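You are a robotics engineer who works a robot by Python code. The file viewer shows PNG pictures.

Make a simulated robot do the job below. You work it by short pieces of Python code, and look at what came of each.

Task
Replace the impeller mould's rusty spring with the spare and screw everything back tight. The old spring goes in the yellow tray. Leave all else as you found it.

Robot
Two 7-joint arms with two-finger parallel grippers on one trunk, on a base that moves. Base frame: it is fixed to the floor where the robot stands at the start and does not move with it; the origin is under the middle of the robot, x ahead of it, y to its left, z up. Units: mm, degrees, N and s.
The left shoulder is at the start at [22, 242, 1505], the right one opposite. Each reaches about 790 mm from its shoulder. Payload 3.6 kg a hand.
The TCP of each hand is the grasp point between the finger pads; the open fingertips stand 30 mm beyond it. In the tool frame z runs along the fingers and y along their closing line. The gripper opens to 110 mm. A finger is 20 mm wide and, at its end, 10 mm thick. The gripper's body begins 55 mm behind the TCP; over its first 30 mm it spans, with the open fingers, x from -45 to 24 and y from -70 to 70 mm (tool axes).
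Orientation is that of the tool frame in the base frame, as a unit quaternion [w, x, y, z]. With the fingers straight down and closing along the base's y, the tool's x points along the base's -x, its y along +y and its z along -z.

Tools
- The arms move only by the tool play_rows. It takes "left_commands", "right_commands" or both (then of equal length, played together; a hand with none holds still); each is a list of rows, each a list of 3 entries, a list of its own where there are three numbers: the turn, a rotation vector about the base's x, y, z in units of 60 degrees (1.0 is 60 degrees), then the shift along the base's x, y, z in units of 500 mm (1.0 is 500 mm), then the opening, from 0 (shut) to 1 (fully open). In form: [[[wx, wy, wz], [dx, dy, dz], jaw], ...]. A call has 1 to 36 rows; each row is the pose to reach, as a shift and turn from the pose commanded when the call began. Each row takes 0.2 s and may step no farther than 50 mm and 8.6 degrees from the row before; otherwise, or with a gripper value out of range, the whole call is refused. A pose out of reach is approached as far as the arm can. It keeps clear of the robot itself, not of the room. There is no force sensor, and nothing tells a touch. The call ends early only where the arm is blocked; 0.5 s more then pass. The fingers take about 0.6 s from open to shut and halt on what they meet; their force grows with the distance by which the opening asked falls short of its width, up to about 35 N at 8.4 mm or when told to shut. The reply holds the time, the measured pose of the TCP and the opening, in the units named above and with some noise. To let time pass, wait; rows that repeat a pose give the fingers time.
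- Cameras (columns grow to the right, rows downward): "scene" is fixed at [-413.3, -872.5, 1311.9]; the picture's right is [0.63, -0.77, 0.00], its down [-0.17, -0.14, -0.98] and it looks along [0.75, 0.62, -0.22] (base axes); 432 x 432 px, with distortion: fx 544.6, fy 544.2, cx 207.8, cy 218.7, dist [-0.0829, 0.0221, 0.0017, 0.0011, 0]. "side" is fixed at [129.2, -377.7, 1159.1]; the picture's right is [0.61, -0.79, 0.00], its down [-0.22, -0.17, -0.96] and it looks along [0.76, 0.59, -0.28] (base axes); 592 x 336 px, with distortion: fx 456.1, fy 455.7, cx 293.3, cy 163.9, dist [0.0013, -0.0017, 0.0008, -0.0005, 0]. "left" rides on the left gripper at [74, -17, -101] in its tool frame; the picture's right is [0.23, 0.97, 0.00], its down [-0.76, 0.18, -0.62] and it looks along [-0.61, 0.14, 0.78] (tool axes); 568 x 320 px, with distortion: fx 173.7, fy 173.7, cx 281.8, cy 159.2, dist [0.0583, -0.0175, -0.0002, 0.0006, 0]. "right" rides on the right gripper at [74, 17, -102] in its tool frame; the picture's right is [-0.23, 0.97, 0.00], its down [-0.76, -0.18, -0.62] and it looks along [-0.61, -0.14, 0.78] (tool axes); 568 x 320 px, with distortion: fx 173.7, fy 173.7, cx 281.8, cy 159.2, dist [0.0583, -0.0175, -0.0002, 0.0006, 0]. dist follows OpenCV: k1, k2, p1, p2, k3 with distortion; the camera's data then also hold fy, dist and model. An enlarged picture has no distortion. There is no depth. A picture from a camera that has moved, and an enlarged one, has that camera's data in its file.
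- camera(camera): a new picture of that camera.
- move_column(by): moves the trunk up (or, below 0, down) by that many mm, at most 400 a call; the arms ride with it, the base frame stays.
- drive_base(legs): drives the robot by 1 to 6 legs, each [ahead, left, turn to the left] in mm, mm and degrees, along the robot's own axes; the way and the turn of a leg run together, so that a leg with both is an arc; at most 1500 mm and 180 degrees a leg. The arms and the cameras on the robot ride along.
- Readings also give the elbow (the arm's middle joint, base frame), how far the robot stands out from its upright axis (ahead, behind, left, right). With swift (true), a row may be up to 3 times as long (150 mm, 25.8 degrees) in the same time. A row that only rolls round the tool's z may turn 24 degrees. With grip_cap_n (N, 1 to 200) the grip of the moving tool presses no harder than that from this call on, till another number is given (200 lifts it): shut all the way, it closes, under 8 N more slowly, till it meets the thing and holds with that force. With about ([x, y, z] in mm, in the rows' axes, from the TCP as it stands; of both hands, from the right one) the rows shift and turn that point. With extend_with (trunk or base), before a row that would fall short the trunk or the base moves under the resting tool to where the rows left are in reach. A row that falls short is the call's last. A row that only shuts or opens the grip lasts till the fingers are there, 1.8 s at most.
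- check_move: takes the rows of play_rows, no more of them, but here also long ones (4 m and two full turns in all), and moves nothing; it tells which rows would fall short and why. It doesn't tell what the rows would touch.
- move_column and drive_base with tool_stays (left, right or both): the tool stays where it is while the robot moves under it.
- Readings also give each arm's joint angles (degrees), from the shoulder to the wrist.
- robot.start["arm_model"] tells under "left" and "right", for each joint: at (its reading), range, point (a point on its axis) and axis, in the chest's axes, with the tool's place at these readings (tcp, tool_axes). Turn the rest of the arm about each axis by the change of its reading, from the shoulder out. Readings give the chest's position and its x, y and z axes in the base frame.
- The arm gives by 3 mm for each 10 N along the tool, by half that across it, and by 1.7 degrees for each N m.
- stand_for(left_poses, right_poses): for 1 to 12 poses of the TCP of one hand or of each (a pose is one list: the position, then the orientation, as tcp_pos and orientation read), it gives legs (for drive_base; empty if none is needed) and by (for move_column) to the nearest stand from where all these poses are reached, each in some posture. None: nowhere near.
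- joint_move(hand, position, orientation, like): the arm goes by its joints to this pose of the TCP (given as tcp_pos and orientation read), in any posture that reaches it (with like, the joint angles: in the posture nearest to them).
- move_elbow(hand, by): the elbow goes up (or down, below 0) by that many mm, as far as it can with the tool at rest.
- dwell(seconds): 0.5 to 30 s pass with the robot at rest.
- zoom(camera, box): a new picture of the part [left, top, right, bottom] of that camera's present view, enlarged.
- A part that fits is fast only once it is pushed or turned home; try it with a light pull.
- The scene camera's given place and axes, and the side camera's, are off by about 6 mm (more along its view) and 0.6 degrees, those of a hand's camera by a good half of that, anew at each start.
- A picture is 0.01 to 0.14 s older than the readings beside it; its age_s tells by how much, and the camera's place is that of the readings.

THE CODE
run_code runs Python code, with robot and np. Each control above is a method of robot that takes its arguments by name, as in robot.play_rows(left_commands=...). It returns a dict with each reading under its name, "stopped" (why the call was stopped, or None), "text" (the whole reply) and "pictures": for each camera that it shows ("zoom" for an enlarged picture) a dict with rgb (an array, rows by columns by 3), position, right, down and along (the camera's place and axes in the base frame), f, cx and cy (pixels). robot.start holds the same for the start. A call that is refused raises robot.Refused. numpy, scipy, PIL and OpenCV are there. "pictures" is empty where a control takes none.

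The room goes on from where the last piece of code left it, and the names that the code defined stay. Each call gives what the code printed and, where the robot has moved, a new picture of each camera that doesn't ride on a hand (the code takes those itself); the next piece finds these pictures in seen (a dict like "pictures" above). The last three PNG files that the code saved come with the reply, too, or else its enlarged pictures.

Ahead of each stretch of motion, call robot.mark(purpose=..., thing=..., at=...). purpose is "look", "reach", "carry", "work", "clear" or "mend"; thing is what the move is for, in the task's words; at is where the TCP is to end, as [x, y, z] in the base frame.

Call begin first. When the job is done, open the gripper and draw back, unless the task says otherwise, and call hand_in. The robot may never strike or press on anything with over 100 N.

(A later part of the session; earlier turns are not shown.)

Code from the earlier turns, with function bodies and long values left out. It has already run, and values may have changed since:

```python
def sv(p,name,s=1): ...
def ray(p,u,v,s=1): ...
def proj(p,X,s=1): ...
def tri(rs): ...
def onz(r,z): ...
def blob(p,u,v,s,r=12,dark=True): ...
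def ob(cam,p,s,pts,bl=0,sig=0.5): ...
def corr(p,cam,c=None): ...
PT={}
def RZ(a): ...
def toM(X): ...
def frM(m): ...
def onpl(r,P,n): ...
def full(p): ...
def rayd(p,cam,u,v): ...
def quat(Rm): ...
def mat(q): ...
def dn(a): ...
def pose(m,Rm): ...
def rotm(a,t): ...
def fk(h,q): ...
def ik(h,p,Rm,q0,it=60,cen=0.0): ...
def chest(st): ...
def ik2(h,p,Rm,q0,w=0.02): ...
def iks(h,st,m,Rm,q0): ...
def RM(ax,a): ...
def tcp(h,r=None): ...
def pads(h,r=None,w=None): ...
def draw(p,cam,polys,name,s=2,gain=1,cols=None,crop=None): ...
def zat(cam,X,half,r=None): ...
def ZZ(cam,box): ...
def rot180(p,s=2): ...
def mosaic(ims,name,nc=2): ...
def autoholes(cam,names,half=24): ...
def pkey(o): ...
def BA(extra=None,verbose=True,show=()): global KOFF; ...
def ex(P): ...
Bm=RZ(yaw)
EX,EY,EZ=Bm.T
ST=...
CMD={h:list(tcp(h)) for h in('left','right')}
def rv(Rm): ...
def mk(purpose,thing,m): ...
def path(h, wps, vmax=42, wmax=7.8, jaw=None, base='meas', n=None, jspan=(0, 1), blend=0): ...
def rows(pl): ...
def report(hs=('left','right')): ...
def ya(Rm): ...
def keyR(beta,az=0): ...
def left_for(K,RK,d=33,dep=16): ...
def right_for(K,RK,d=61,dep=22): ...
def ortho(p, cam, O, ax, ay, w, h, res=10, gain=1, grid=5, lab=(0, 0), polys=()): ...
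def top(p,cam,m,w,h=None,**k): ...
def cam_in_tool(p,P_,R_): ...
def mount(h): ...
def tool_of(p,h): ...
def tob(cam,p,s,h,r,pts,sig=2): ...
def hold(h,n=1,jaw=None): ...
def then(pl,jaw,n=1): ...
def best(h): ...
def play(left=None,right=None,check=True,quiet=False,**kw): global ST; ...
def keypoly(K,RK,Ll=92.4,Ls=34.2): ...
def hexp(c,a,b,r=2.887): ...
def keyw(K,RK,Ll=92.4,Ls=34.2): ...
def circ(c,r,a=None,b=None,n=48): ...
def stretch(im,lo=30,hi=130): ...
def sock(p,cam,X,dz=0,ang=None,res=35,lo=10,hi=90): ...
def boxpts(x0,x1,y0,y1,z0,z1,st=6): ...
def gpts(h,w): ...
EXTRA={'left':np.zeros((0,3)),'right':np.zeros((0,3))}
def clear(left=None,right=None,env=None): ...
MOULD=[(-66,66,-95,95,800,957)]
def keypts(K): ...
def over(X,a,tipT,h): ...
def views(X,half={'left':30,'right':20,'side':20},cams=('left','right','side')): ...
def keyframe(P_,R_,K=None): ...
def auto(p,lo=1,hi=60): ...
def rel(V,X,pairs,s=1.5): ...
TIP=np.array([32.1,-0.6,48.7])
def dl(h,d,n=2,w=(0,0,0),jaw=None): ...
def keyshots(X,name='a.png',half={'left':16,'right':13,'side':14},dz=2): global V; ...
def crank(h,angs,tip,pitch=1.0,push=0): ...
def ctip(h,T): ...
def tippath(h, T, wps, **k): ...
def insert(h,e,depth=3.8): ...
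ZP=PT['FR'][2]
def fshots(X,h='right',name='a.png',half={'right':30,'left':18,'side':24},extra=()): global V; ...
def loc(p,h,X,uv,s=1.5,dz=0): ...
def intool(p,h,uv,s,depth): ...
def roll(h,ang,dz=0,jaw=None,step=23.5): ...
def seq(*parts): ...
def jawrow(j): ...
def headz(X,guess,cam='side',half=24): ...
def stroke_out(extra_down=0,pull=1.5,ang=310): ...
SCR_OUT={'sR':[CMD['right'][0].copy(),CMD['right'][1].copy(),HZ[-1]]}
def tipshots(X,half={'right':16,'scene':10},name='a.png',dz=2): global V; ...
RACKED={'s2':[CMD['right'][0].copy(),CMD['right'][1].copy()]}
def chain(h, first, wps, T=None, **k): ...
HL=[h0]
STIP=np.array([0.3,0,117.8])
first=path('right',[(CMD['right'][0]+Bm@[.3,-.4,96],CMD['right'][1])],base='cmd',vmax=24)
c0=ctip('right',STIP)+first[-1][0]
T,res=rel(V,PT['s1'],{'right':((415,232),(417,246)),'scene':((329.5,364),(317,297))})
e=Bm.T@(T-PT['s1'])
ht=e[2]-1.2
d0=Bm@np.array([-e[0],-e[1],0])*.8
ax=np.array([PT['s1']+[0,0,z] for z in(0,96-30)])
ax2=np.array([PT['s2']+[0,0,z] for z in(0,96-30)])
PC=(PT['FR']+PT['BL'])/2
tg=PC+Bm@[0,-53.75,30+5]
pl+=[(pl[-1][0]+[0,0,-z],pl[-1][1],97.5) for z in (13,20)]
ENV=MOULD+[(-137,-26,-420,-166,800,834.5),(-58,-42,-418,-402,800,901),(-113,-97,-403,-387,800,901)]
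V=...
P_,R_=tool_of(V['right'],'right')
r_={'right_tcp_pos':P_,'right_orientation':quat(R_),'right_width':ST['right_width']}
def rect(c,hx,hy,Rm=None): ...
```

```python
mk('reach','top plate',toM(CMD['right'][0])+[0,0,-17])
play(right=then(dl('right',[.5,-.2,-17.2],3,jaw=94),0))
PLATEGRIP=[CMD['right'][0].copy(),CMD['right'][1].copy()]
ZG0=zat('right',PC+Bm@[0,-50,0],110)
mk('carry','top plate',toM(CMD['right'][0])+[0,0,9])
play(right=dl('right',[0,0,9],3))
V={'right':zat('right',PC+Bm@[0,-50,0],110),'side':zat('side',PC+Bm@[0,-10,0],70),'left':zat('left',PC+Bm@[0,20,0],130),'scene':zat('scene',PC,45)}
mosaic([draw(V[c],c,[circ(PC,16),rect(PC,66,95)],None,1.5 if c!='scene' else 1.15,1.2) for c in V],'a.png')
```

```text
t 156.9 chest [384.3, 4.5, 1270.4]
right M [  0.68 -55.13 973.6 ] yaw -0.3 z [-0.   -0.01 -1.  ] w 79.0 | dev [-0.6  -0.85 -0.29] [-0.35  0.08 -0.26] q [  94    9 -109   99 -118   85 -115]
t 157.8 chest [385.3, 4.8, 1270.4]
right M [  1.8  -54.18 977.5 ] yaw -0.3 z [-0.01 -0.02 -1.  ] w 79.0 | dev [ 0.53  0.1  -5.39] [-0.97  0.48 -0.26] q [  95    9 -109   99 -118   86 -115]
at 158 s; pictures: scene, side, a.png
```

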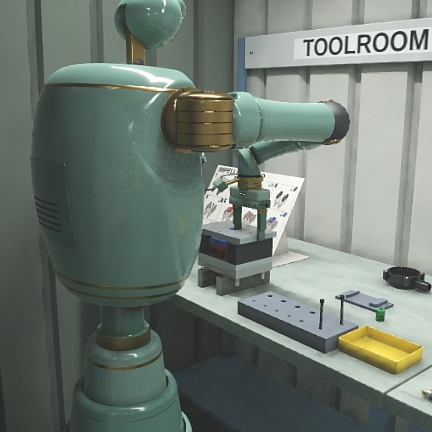

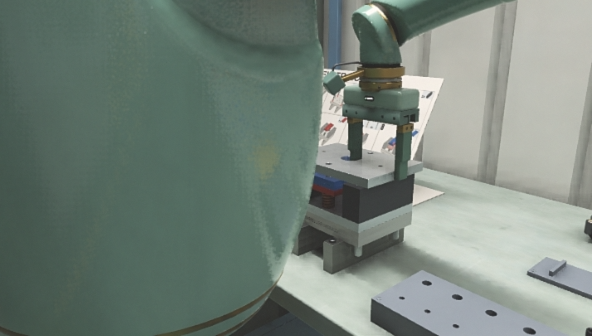

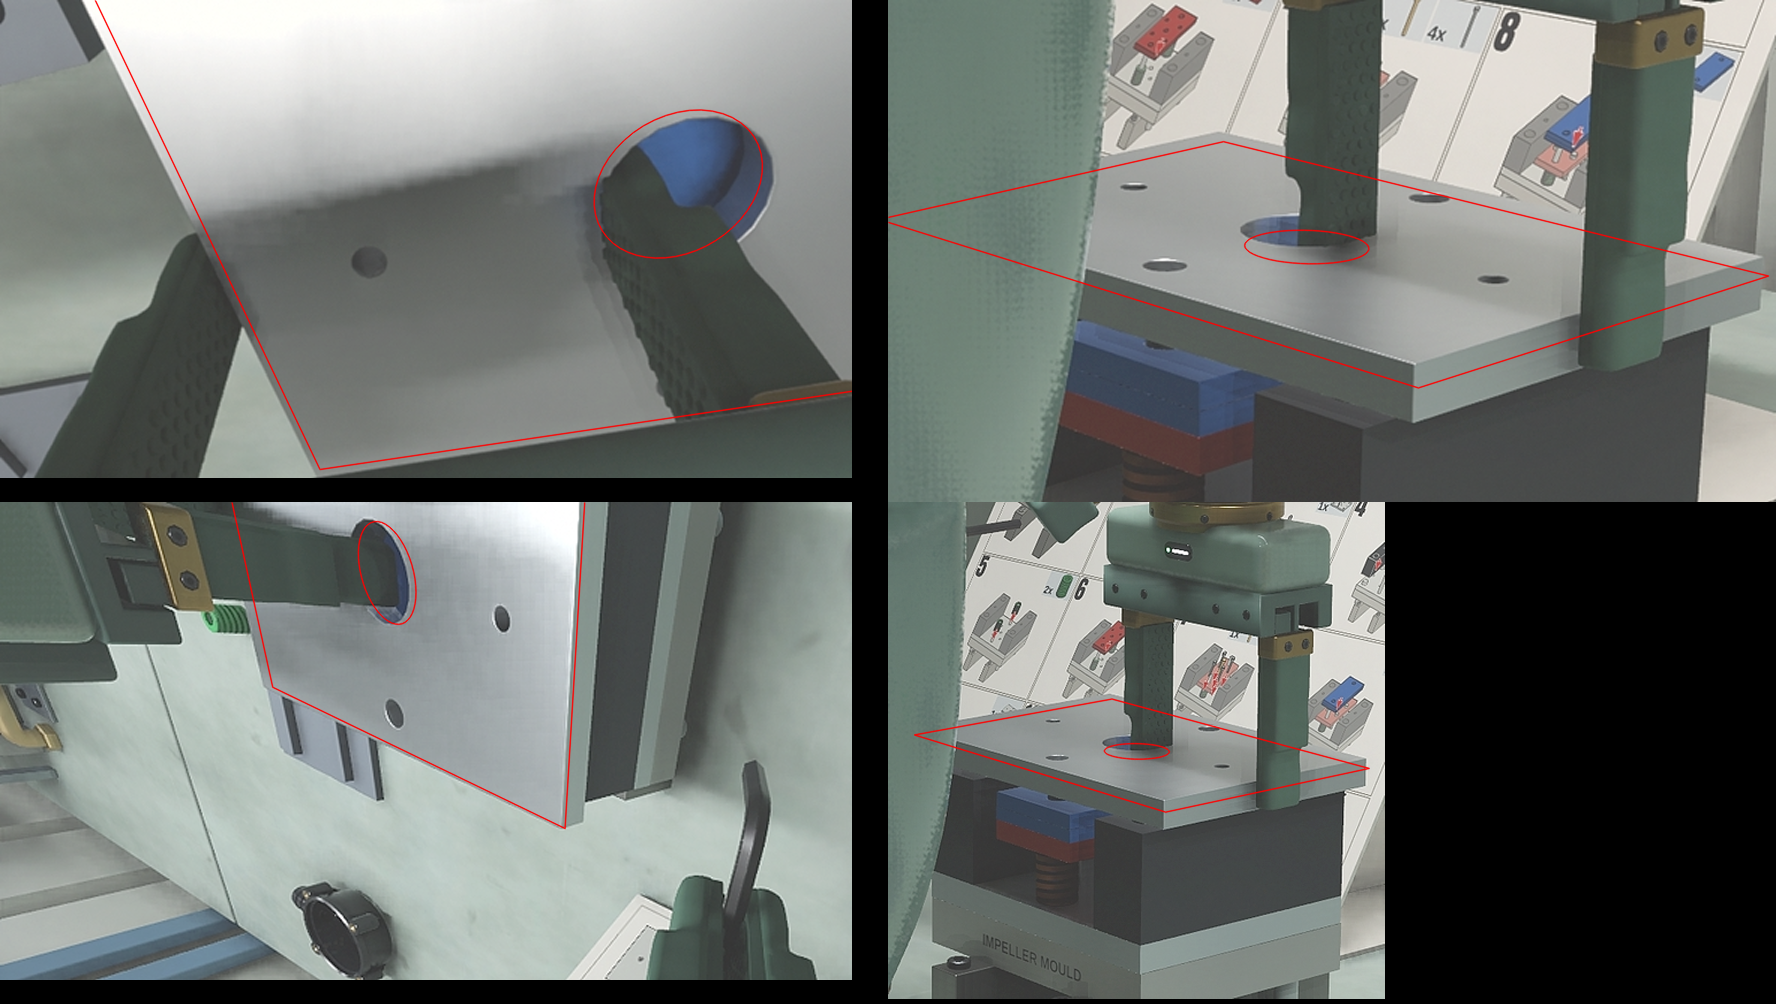

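```python
ZB=801.0
EXTRA['right']=boxpts(-66,66,-41,149,17,31,8)
first=path('right',[(CMD['right'][0]+Bm@[0,-1.0,24],RM('x',1)@CMD['right'][1])],base='cmd',vmax=12)
p1=CMD['right'][0]+first[-1][0]; Rp=RM('x',1)@CMD['right'][1]
tg=frM([54,-297,ZB+31.4+4.5+12])
pl=chain('right',first,[(frM([40,-262,toM(p1)[2]]),Rp),(tg+[0,0,45],Rp),(tg,Rp)],vmax=30,blend=1)
ENV2=[(-66,66,-80,80,800,942),(-56,56,-5,5,800,951),(-137,-26,-420,-166,800,834.5),(-58,-42,-418,-402,800,901),(-113,-97,-403,-387,800,901),(135,203,-372,-245,800,817),(92,114,-415,-393,800,829)]
clear(None,pl,ENV2)
mk('carry','top plate',toM(tg))
play(right=pl)
pc=frM([54,-297+55,ZB+14])
V={'right':ZZ('right',[0,0,568,320]),'side':ZZ('side',[380,190,592,320]),'scene':zat('scene',pc,55),'left':zat('left',PC+Bm@[0,0,-20],85)}
mosaic([draw(V[c],c,[rect(pc-[0,0,14],66,95)],None,1.5 if c!='scene' else 1.15,1.2) for c in V],'a.png')
```

```text
hands [101, 99, 97, 97, 112, 140, 169, 197, 225, 253, 281, 302, 317, 330, 345, 359, 372, 378]
room [5, 14, 22, 26, 26, 27, 27, 28, 36, 36, 37, 40, 43, 52, 53, 27, 14, 14]
t 162.5 chest [385.0, 4.7, 1270.8]
right M [  54.77 -295.96  848.7 ] yaw -0.1 z [-0.    0.02 -1.  ] w 79.0 | dev [ 0.77  1.04 -0.2 ] [-0.09  0.1  -0.13] q [  83   40 -116   93 -120   66 -140]
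at 163 s; pictures: scene, side, a.png
```

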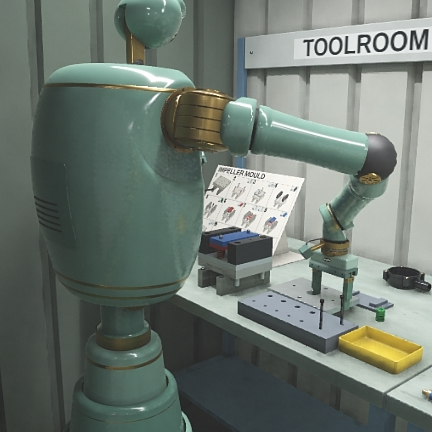

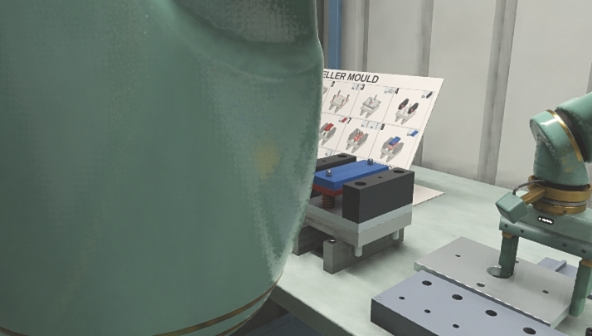

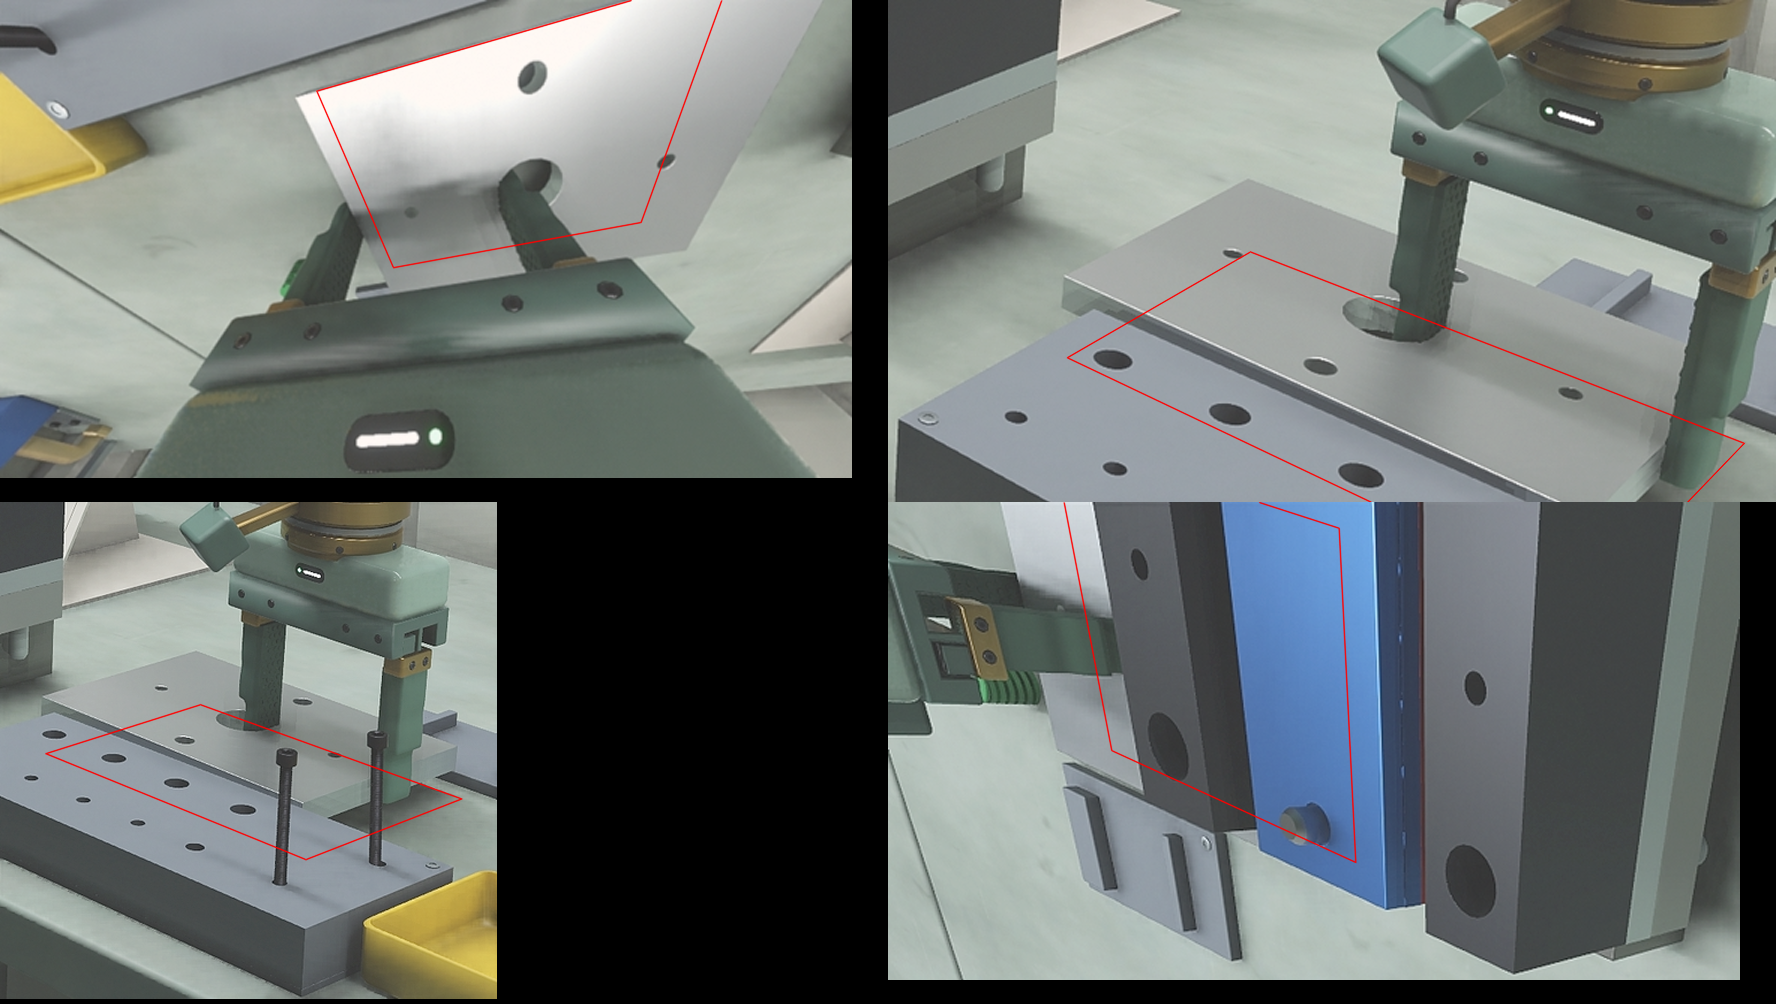

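```python
mk('carry','top plate',toM(CMD['right'][0])-[0,0,17])
pl=[(np.array([0,0,-z]),Bm@np.array([-.8,0,0])*f,0) for z,f in((6,.5),(11,1),(14.5,1),(17.2,1))]
play(right=pl)
V={'side':ZZ('side',[400,215,540,305]),'right':zat('right',pc,120)}
mosaic([draw(V[c],c,[rect(pc-[0,0,14],66,95),rect(pc,66,95)],None,1.5,1.2) for c in V],'a.png')
```

```text
t 163.6 chest [385.1, 4.7, 1270.8]
right M [  53.9  -295.22  831.1 ] yaw -0.0 z [-0.    0.01 -1.  ] w 79.0 | dev [-0.1   1.78 -0.6 ] [ 0.26  0.05 -0.02] q [  80   39 -117   90 -121   64 -139]
at 164 s; pictures: scene, side, a.png
```

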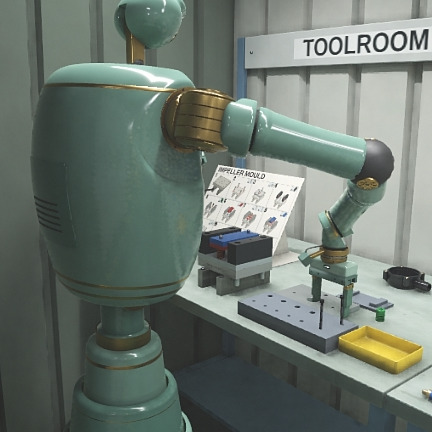

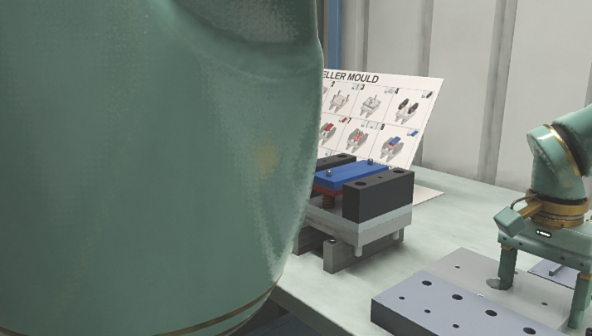

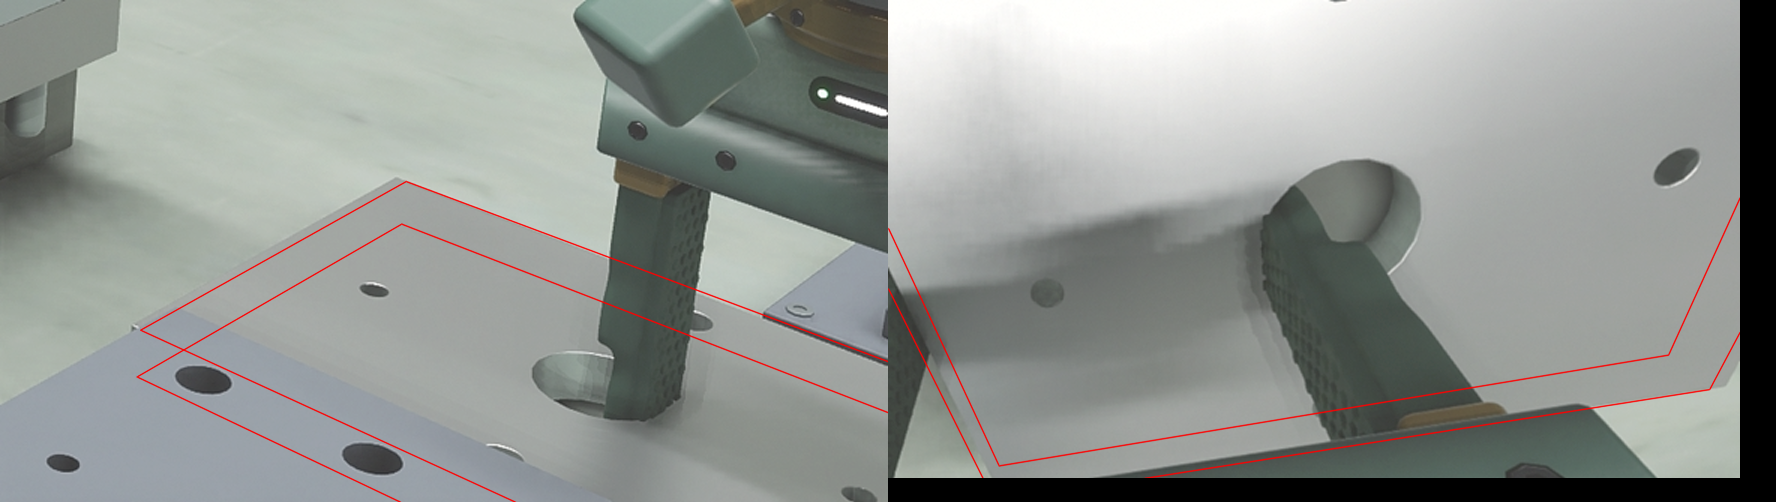

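```python
PLATEDOWN=[CMD['right'][0].copy(),CMD['right'][1].copy()]; EXTRA['right']=np.zeros((0,3))
ZR=ZP-14
mk('clear','top plate',toM(CMD['right'][0])+[0,0,25])
play(right=jawrow(96)+[(np.array([0,0,z]),np.zeros(3),96) for z in(9,24)],quiet=True)
RWAIT=(frM([-25,-245,1000]),RM('x',25)@dn(0))
rr=path('right',[(CMD['right'][0]+[0,0,40],dn(0)),RWAIT],base='cmd',blend=1,jaw=36)
HR=PT['sR']*[1,1,0]+[0,0,ZR]
tg=HR+Bm@[-.9,0,5+.8]
ll=tippath('left',TIP,[(frM([0,60,995]),dn(-45)),(tg+[0,0,24],dn(-90))],blend=1)
ll+=[(ll[-1][0]+[0,0,-z],ll[-1][1],0) for z in (12,21,24)]
clear(ll,rr,ENV2)
mk('carry','hex key',toM(tg-dn(-90)@TIP))
play(left=ll,right=rr)
keyshots(HR,half={'left':18,'right':16,'side':14})
```

```text
hands [411, 382, 344, 304, 262, 229, 200, 177, 158, 139, 117, 93, 68, 57, 54, 54, 54]
room [54, 70, 75, 73, 62, 55, 53, 51, 45, 35, 31, 36, 32, 30, 18, 9, 6]
t 169.0 chest [385.9, 3.3, 1268.6]
left M [ -1.85 -94.88 997.4 ] yaw -90.1 z [ 0.01 -0.   -1.  ] w 3.7 | dev [-2.29  0.56  0.8 ] [-0.13 -0.34 -0.06] q [  83    8  -92   97  112 -107   34]
right M [ -25.35 -245.47 1000.2 ] yaw 0.3 z [-0.    0.42 -0.91] w 35.9 | dev [-0.35 -0.47  0.2 ] [-0.17  0.06  0.3 ] q [  91   62 -105  125 -106   63 -138]
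tip by pose [-2.17  1.86  7.02] yaw -90.19
at 169 s; pictures: scene, side, a.png
```

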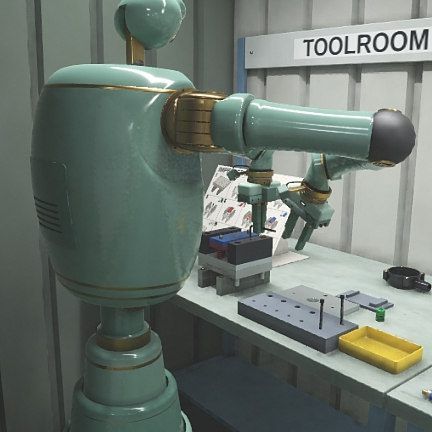

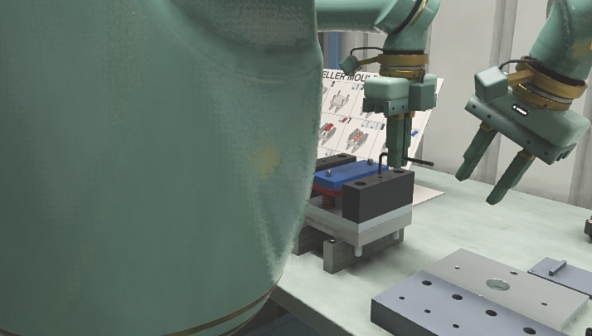

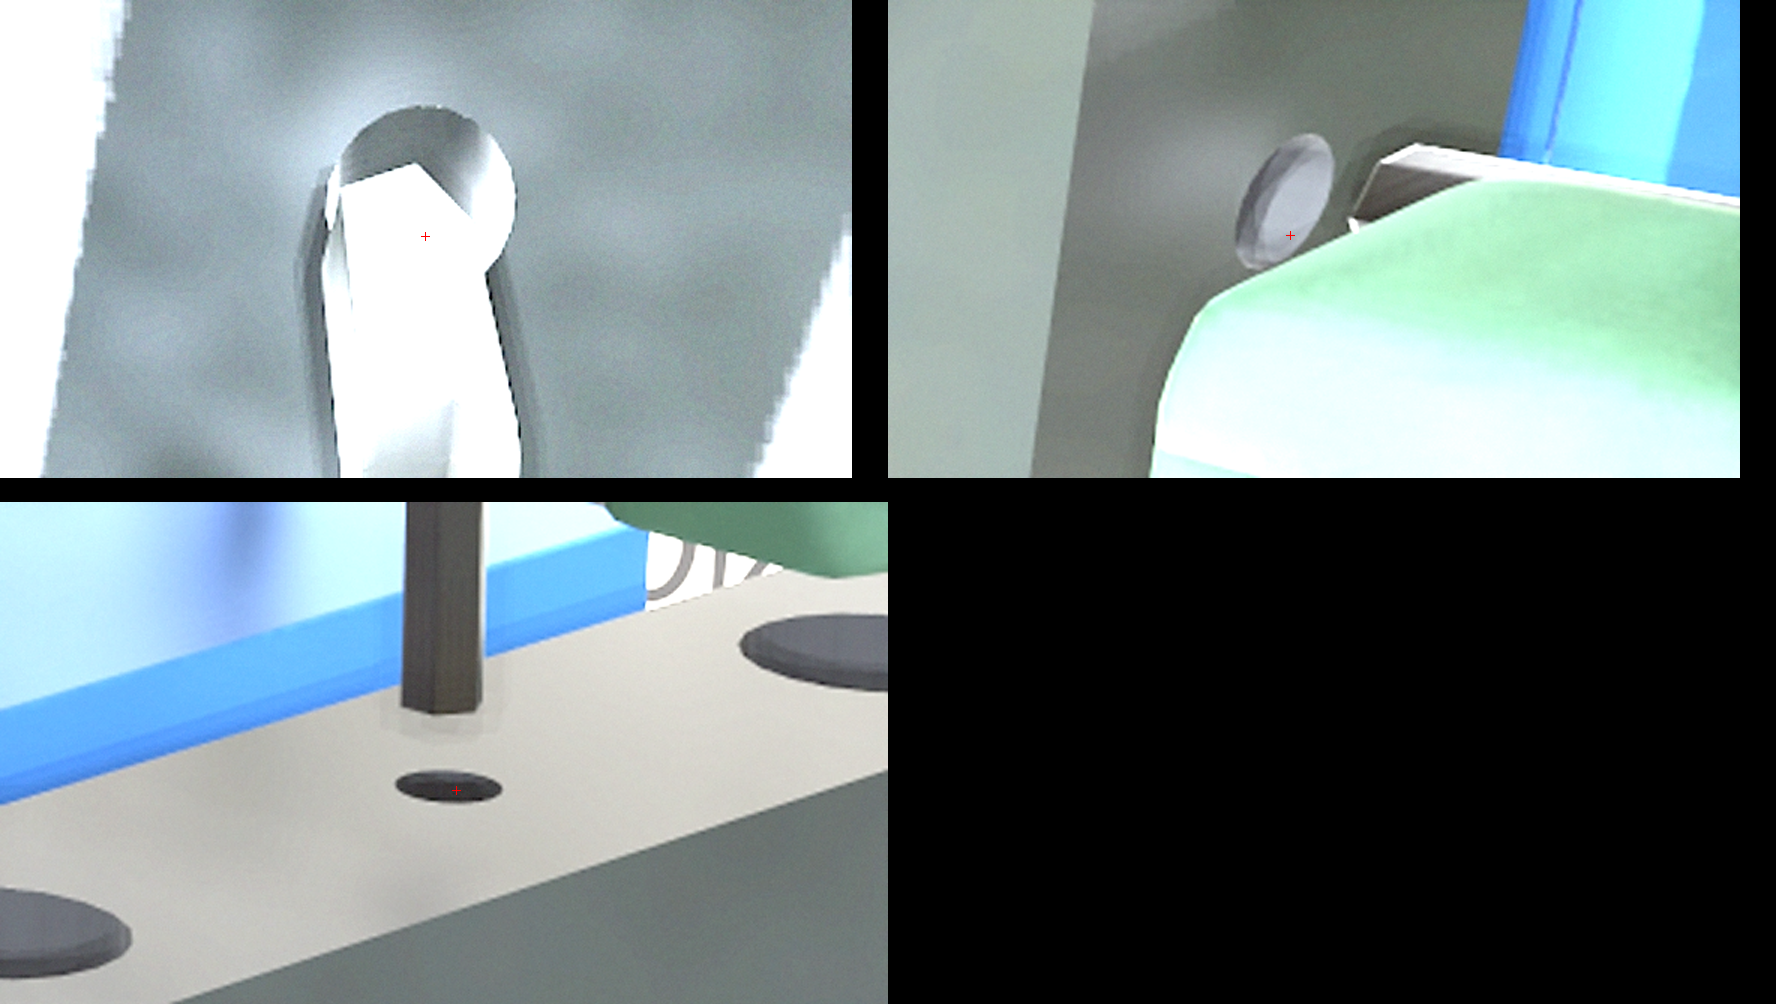

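```python
T,res=rel(V,HR,{'left':((425,198),(401,245)),'right':((397,201),(498,200)),'side':((448.5,285),(441.5,201))}); e=Bm.T@(T-HR); print(e,res)
d0=Bm@np.array([-e[0],-e[1],0])*.9
play(left=[(d0+[0,0,-z],np.zeros(3),0) for z in [1,4,10,18,26,e[2]+25,e[2]+27.5]])
V={'side':zat('side',HR+Bm@[0,-30,5],45),'right':zat('right',HR+Bm@[0,-30,5],60),'left':zat('left',HR+Bm@[0,10,5],110)}
mosaic([draw(V[c],c,[],None,1.5,1.6) for c in V],'a.png')
```

```text
[-1.23 -0.17  6.13] [0.09, 0.08, 0.1]
t 170.8 chest [385.7, 3.4, 1268.6]
left M [ -0.08 -95.03 963.7 ] yaw -90.1 z [ 0.01 -0.   -1.  ] w 3.7 | dev [-1.62  0.26  0.73] [-0.04 -0.41 -0.06] q [  79    7  -93   94  106 -104   31]
at 171 s; pictures: scene, side, a.png
```

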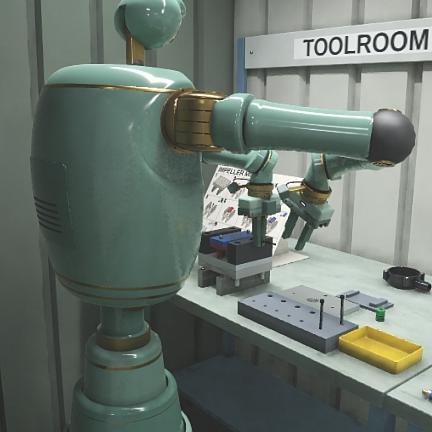

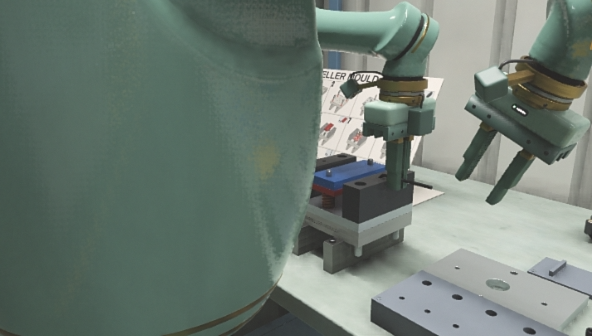

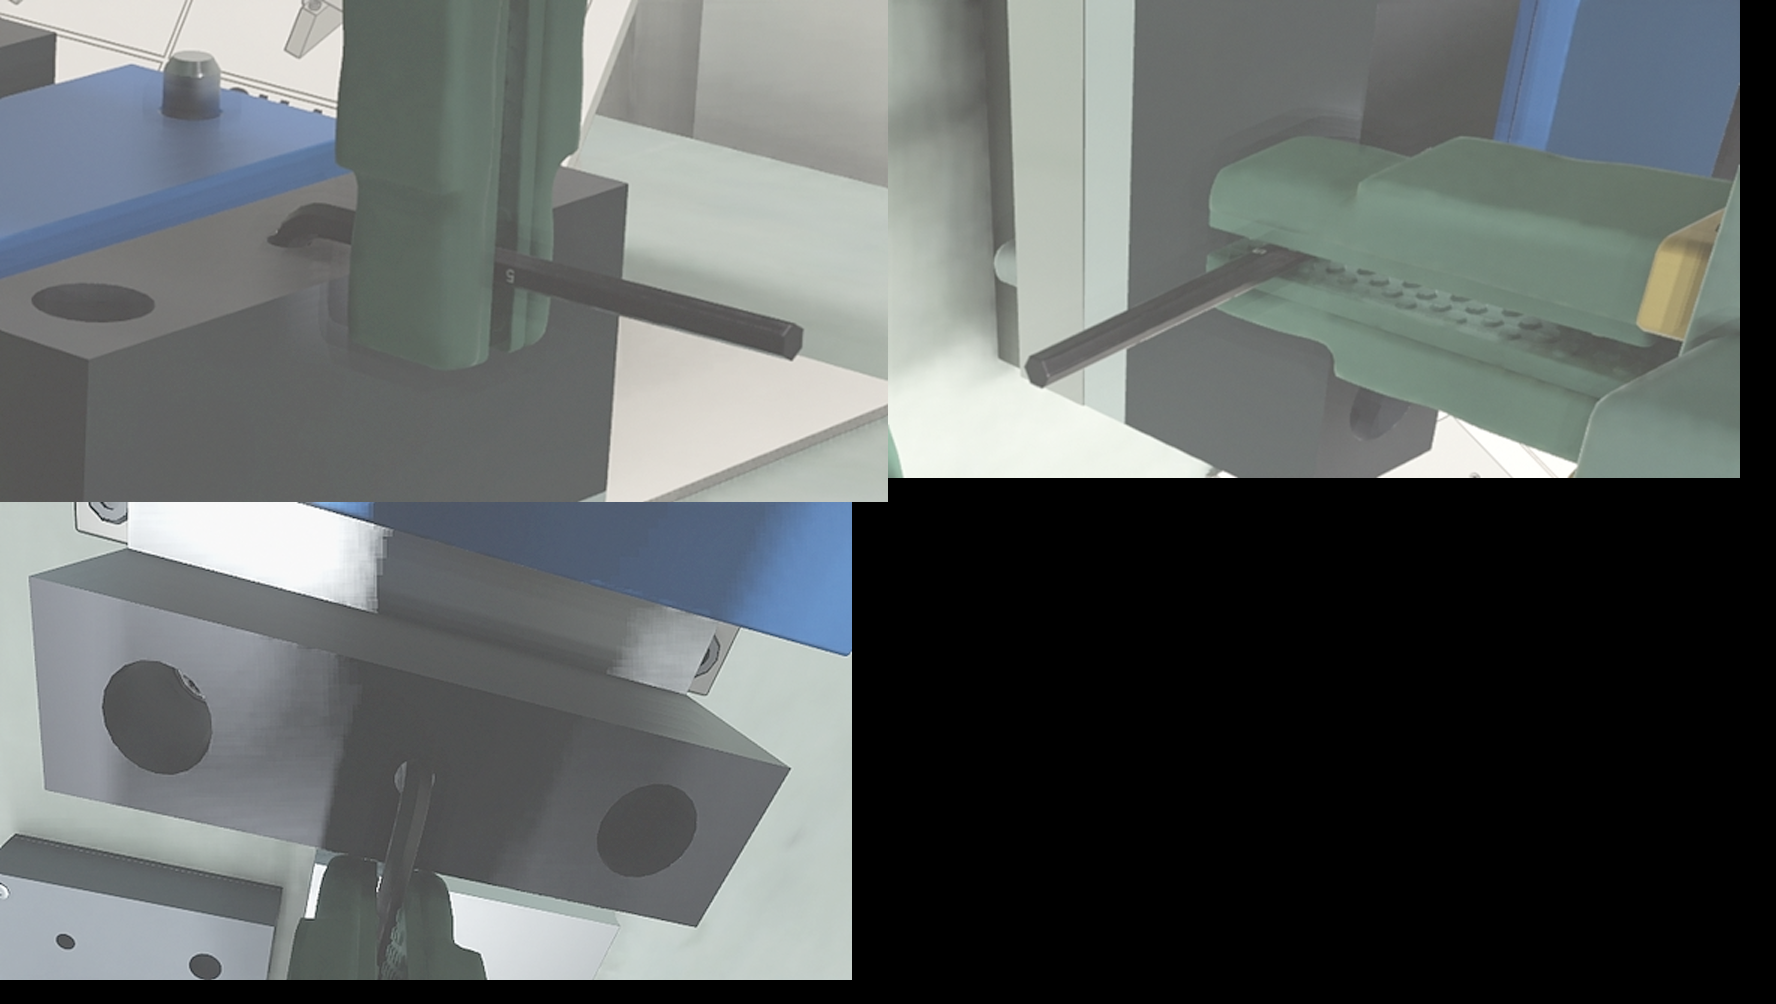

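```python
KEYPARK=[CMD['left'][0].copy(),CMD['left'][1].copy()]; EXTRA['left']=np.zeros((0,3))
mk('clear','hex key',toM(CMD['left'][0])+[0,0,28])
play(left=jawrow(20)+[(np.array([0,0,z]),np.zeros(3),20) for z in(10,28)],quiet=True)
tg=PC*[1,1,0]+[0,0,ZR+30+6]
ll=path('left',[(CMD['left'][0]+[0,0,12]+EY*15,dn(-78)),(tg+[0,0,22],dn(0))],base='cmd',blend=1,jaw=63.5)
ll+=[(ll[-1][0]+[0,0,-z],ll[-1][1],63.5) for z in (14,22)]
ENV3=[(-66,66,-80,-46,800,942),(-66,66,46,80,800,942),(-66,66,-28,28,800,940),(-56,-44,-5,5,800,951),(44,56,-5,5,800,951),(-3,4,-157,-60,935,951)]
clear(ll,None,ENV3)
mk('reach','ejector plates',toM(tg))
play(left=ll)
V={'left':zat('left',PC+[0,0,-16],125),'side':zat('side',PC+Bm@[0,-30,-15],75),'right':zat('right',PC+Bm@[0,-30,-15],75)}
mosaic([draw(V[c],c,[rect(PC+[0,0,-17],66,28),rect(PC+Bm@[0,63,-14],66,17),rect(PC+Bm@[0,-63,-14],66,17)],None,1.5,1.6) for c in V],'a.png')
```

```text
hands [72, 79, 86, 93, 97, 100, 104, 109, 115, 123, 132, 142, 146, 146, 146]
room [15, 21, 23, 22, 22, 21, 21, 20, 20, 20, 21, 25, 26, 15, 7]
t 176.2 chest [384.9, 4.8, 1269.8]
left M [  1.57  -1.21 977.1 ] yaw -0.0 z [-0.  0. -1.] w 63.1 | dev [ 0.79 -0.88 -1.  ] [ 0.11  0.01 -0.02] q [  89   23 -103  108  108  -92  115]
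at 176 s; pictures: scene, side, a.png
```

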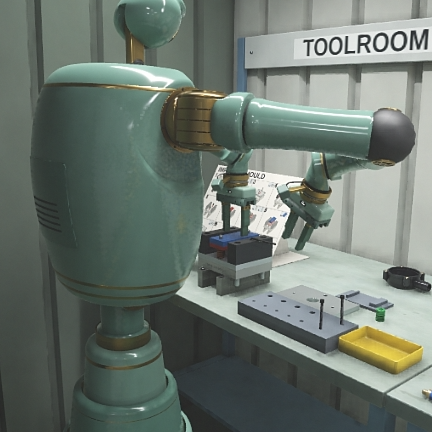

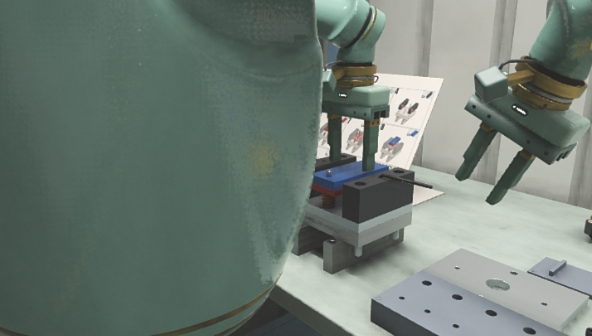

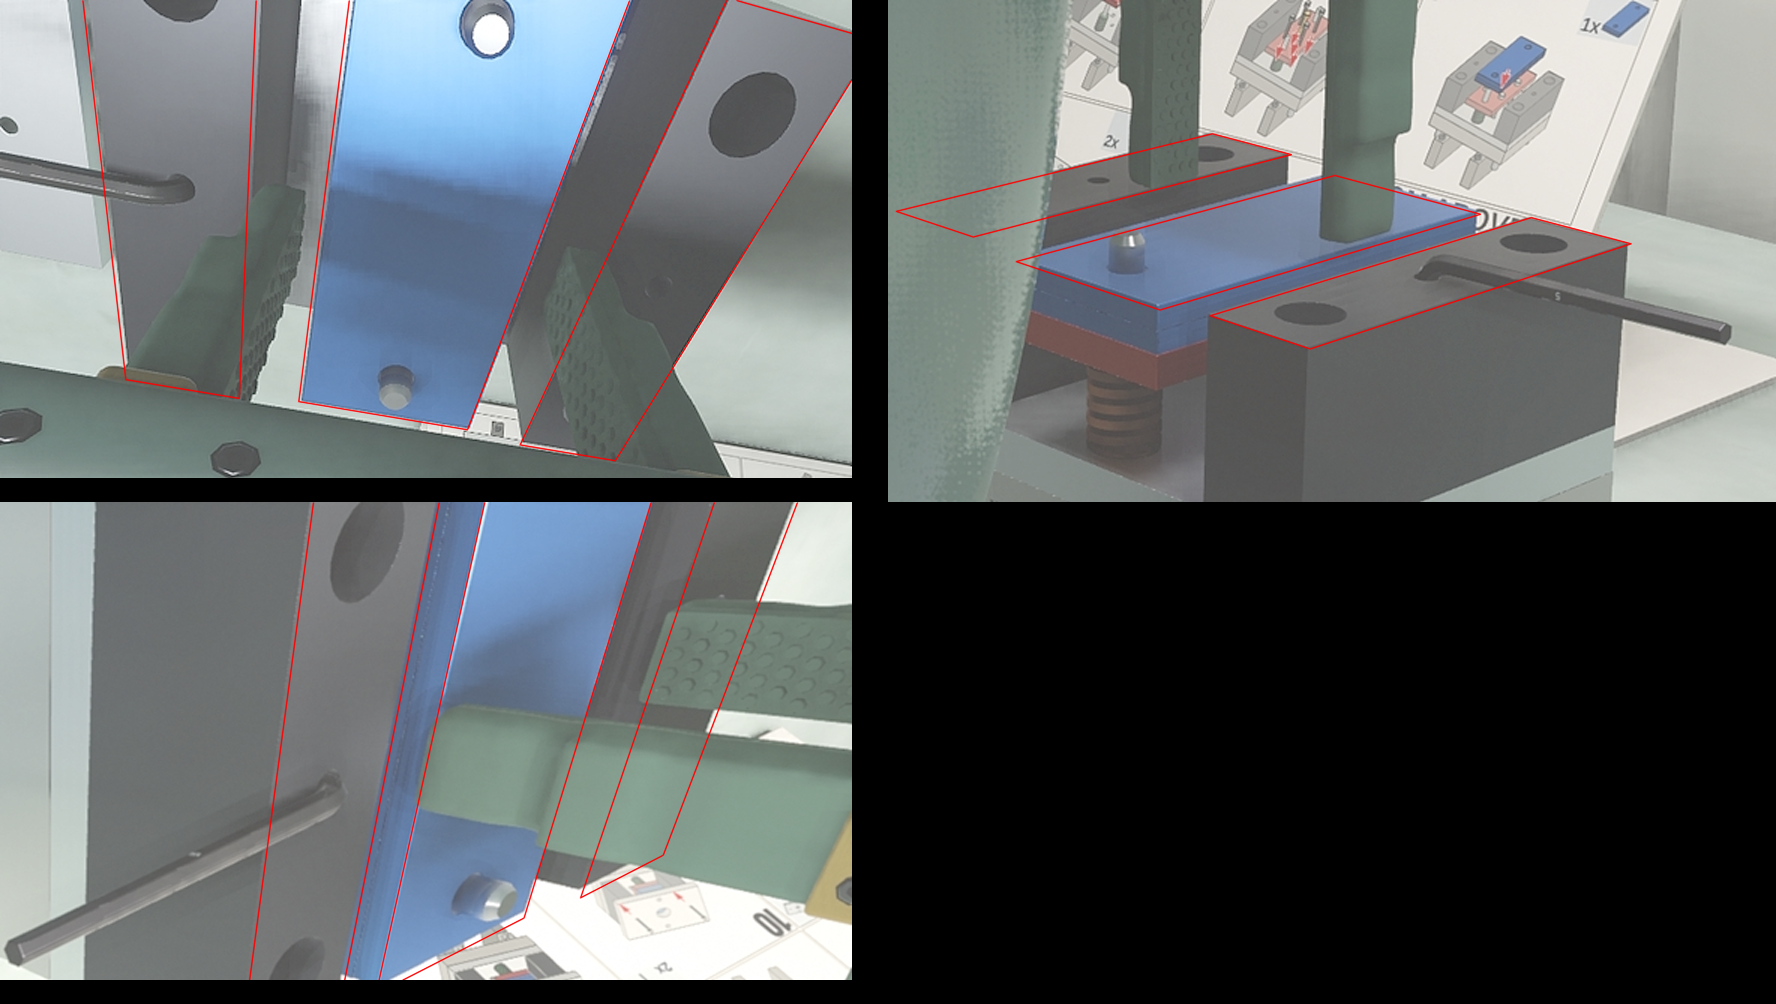

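```python
P_,R_=tool_of(V['left'],'left'); q=corr(V['left'],'left')
rf=onz(ray(q,490,35,1.5),950.3); rb=onz(ray(q,394,396,1.5),950.3)
print('rods',toM(rf),toM(rb),'tcp',toM(P_))
e=Bm.T@(P_-(rf+rb)/2); print(e)
d0=np.array([-e[0]*.8,-e[1]*.8,943.5-977.6])
pl=[(Bm@(d0*[1,1,f]),np.zeros(3),62.5) for f in (.1,.35,.65,.9,1)]
mk('reach','ejector plates',toM(CMD['left'][0])+d0)
play(left=then(pl,0))
STACKGRIP=[CMD['left'][0].copy(),CMD['left'][1].copy()]
def stackviews(z,name='a.png'):
    global V
    V={'left':ZZ('left',[130,0,430,170]),'side':ZZ('side',[300,130,430,225]),'right':zat('right',PC+Bm@[-10,0,z],70),'scene':ZZ('scene',[195,205,265,275])}
    mosaic([draw(V[c],c,[],None,1.5 if c!='scene' else 1.15,1.7) for c in V],name); return V
SV0=stackviews(-15)
```

```text
rods [-49.44   0.35 950.3 ] [ 47.64  -0.19 950.3 ] tcp [  1.64   0.4  976.9 ]
[ 2.54  0.32 26.6 ]
t 178.4 chest [384.6, 5.0, 1269.8]
left M [ -0.35  -1.3  942.5 ] yaw -0.0 z [ 0.  0. -1.] w 55.9 | dev [ 0.9  -0.72 -1.5 ] [ 0.13 -0.1  -0.02] q [  85   22 -104  106  102  -90  113]
at 178 s; pictures: scene, side, a.png
```

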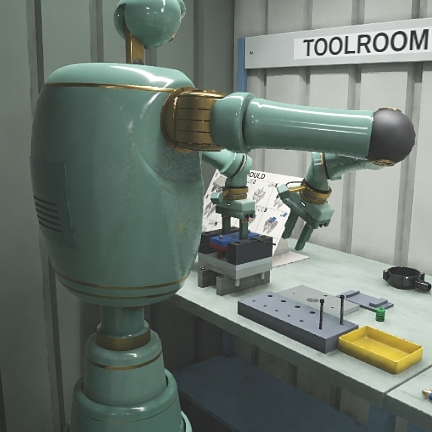

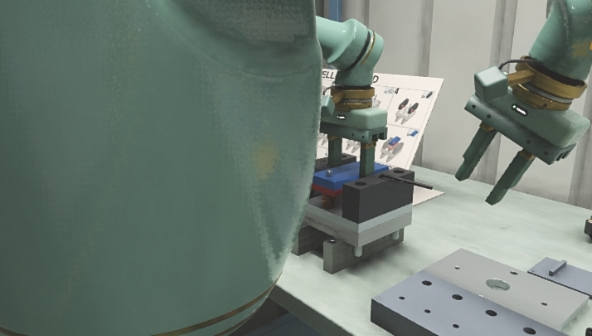

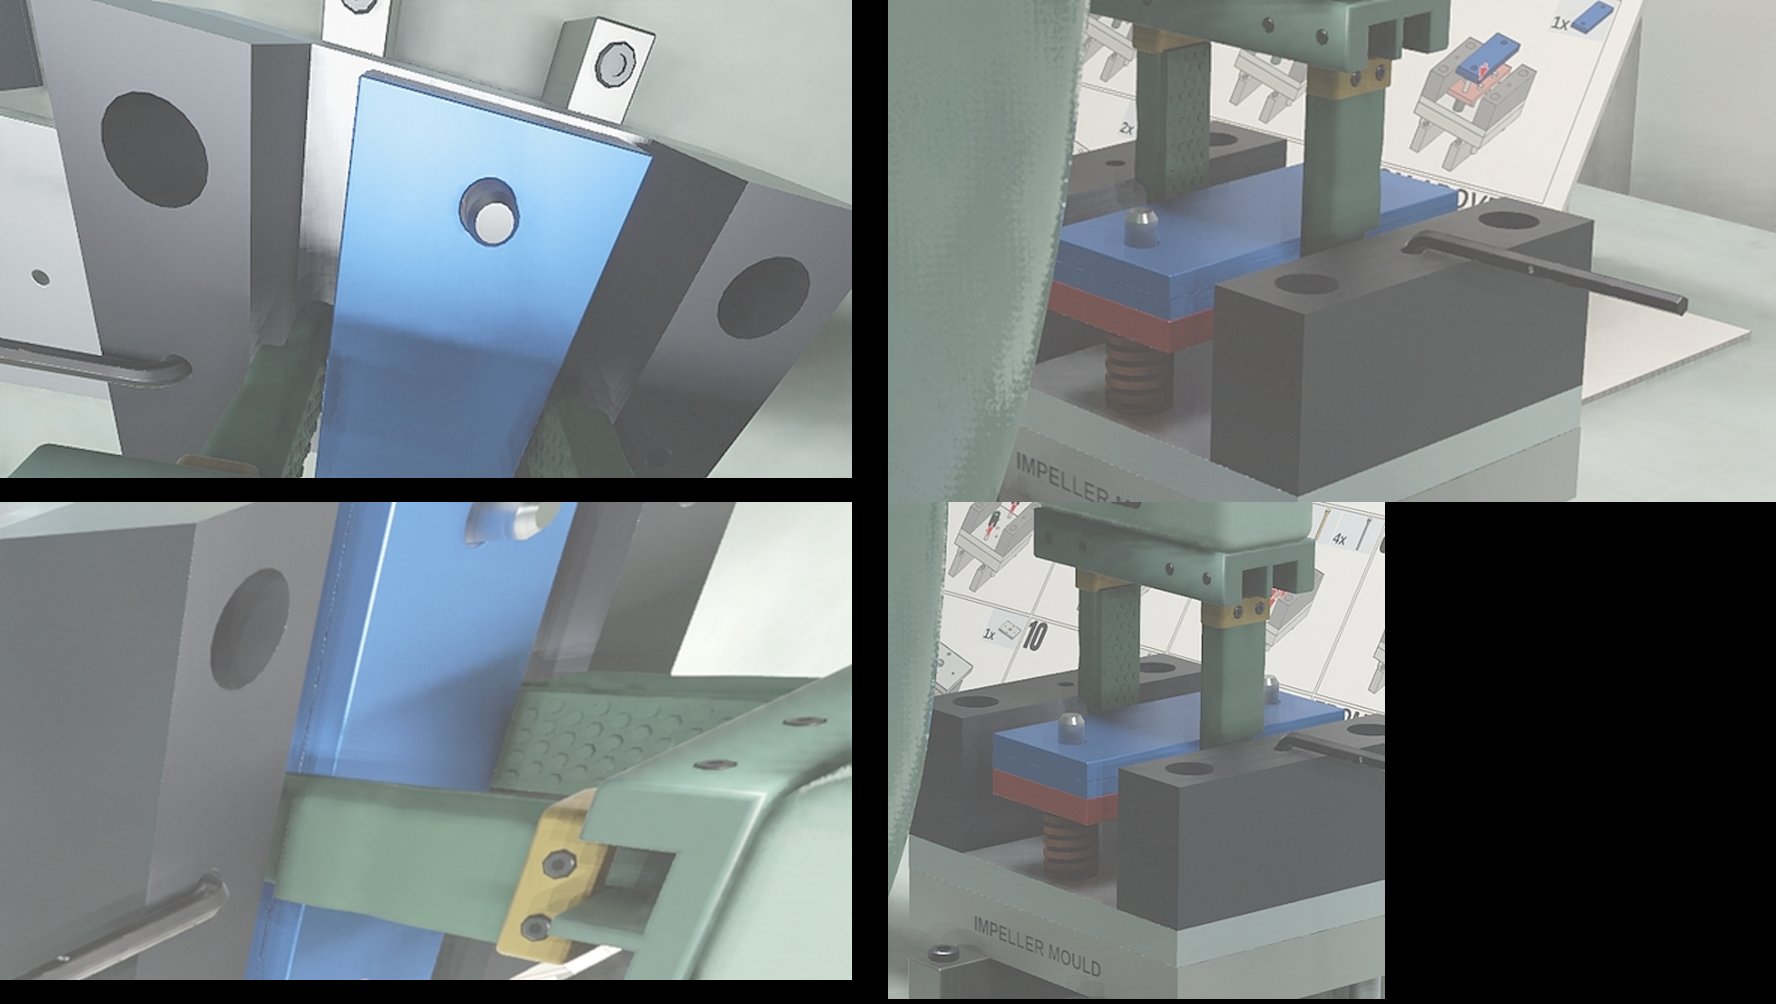

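```python
mk('carry','ejector plates',toM(CMD['left'][0])+[0,0,28])
play(left=[(Bm@np.array([0,.4*min(1,z/8),z]),np.zeros(3),0) for z in (3,8,15,23,28)])
SV1=stackviews(-10); SC1=[CMD['left'][0].copy(),CMD['left'][1].copy()]
```

```text
t 179.7 chest [384.9, 6.4, 1271.0]
left M [ -1.42  -0.09 969.2 ] yaw -0.0 z [ 0.  0. -1.] w 55.9 | dev [-0.17  0.08 -2.8 ] [ 0.13 -0.1  -0.02] q [  89   23 -104  108  106  -92  115]
at 180 s; pictures: scene, side, a.png
```

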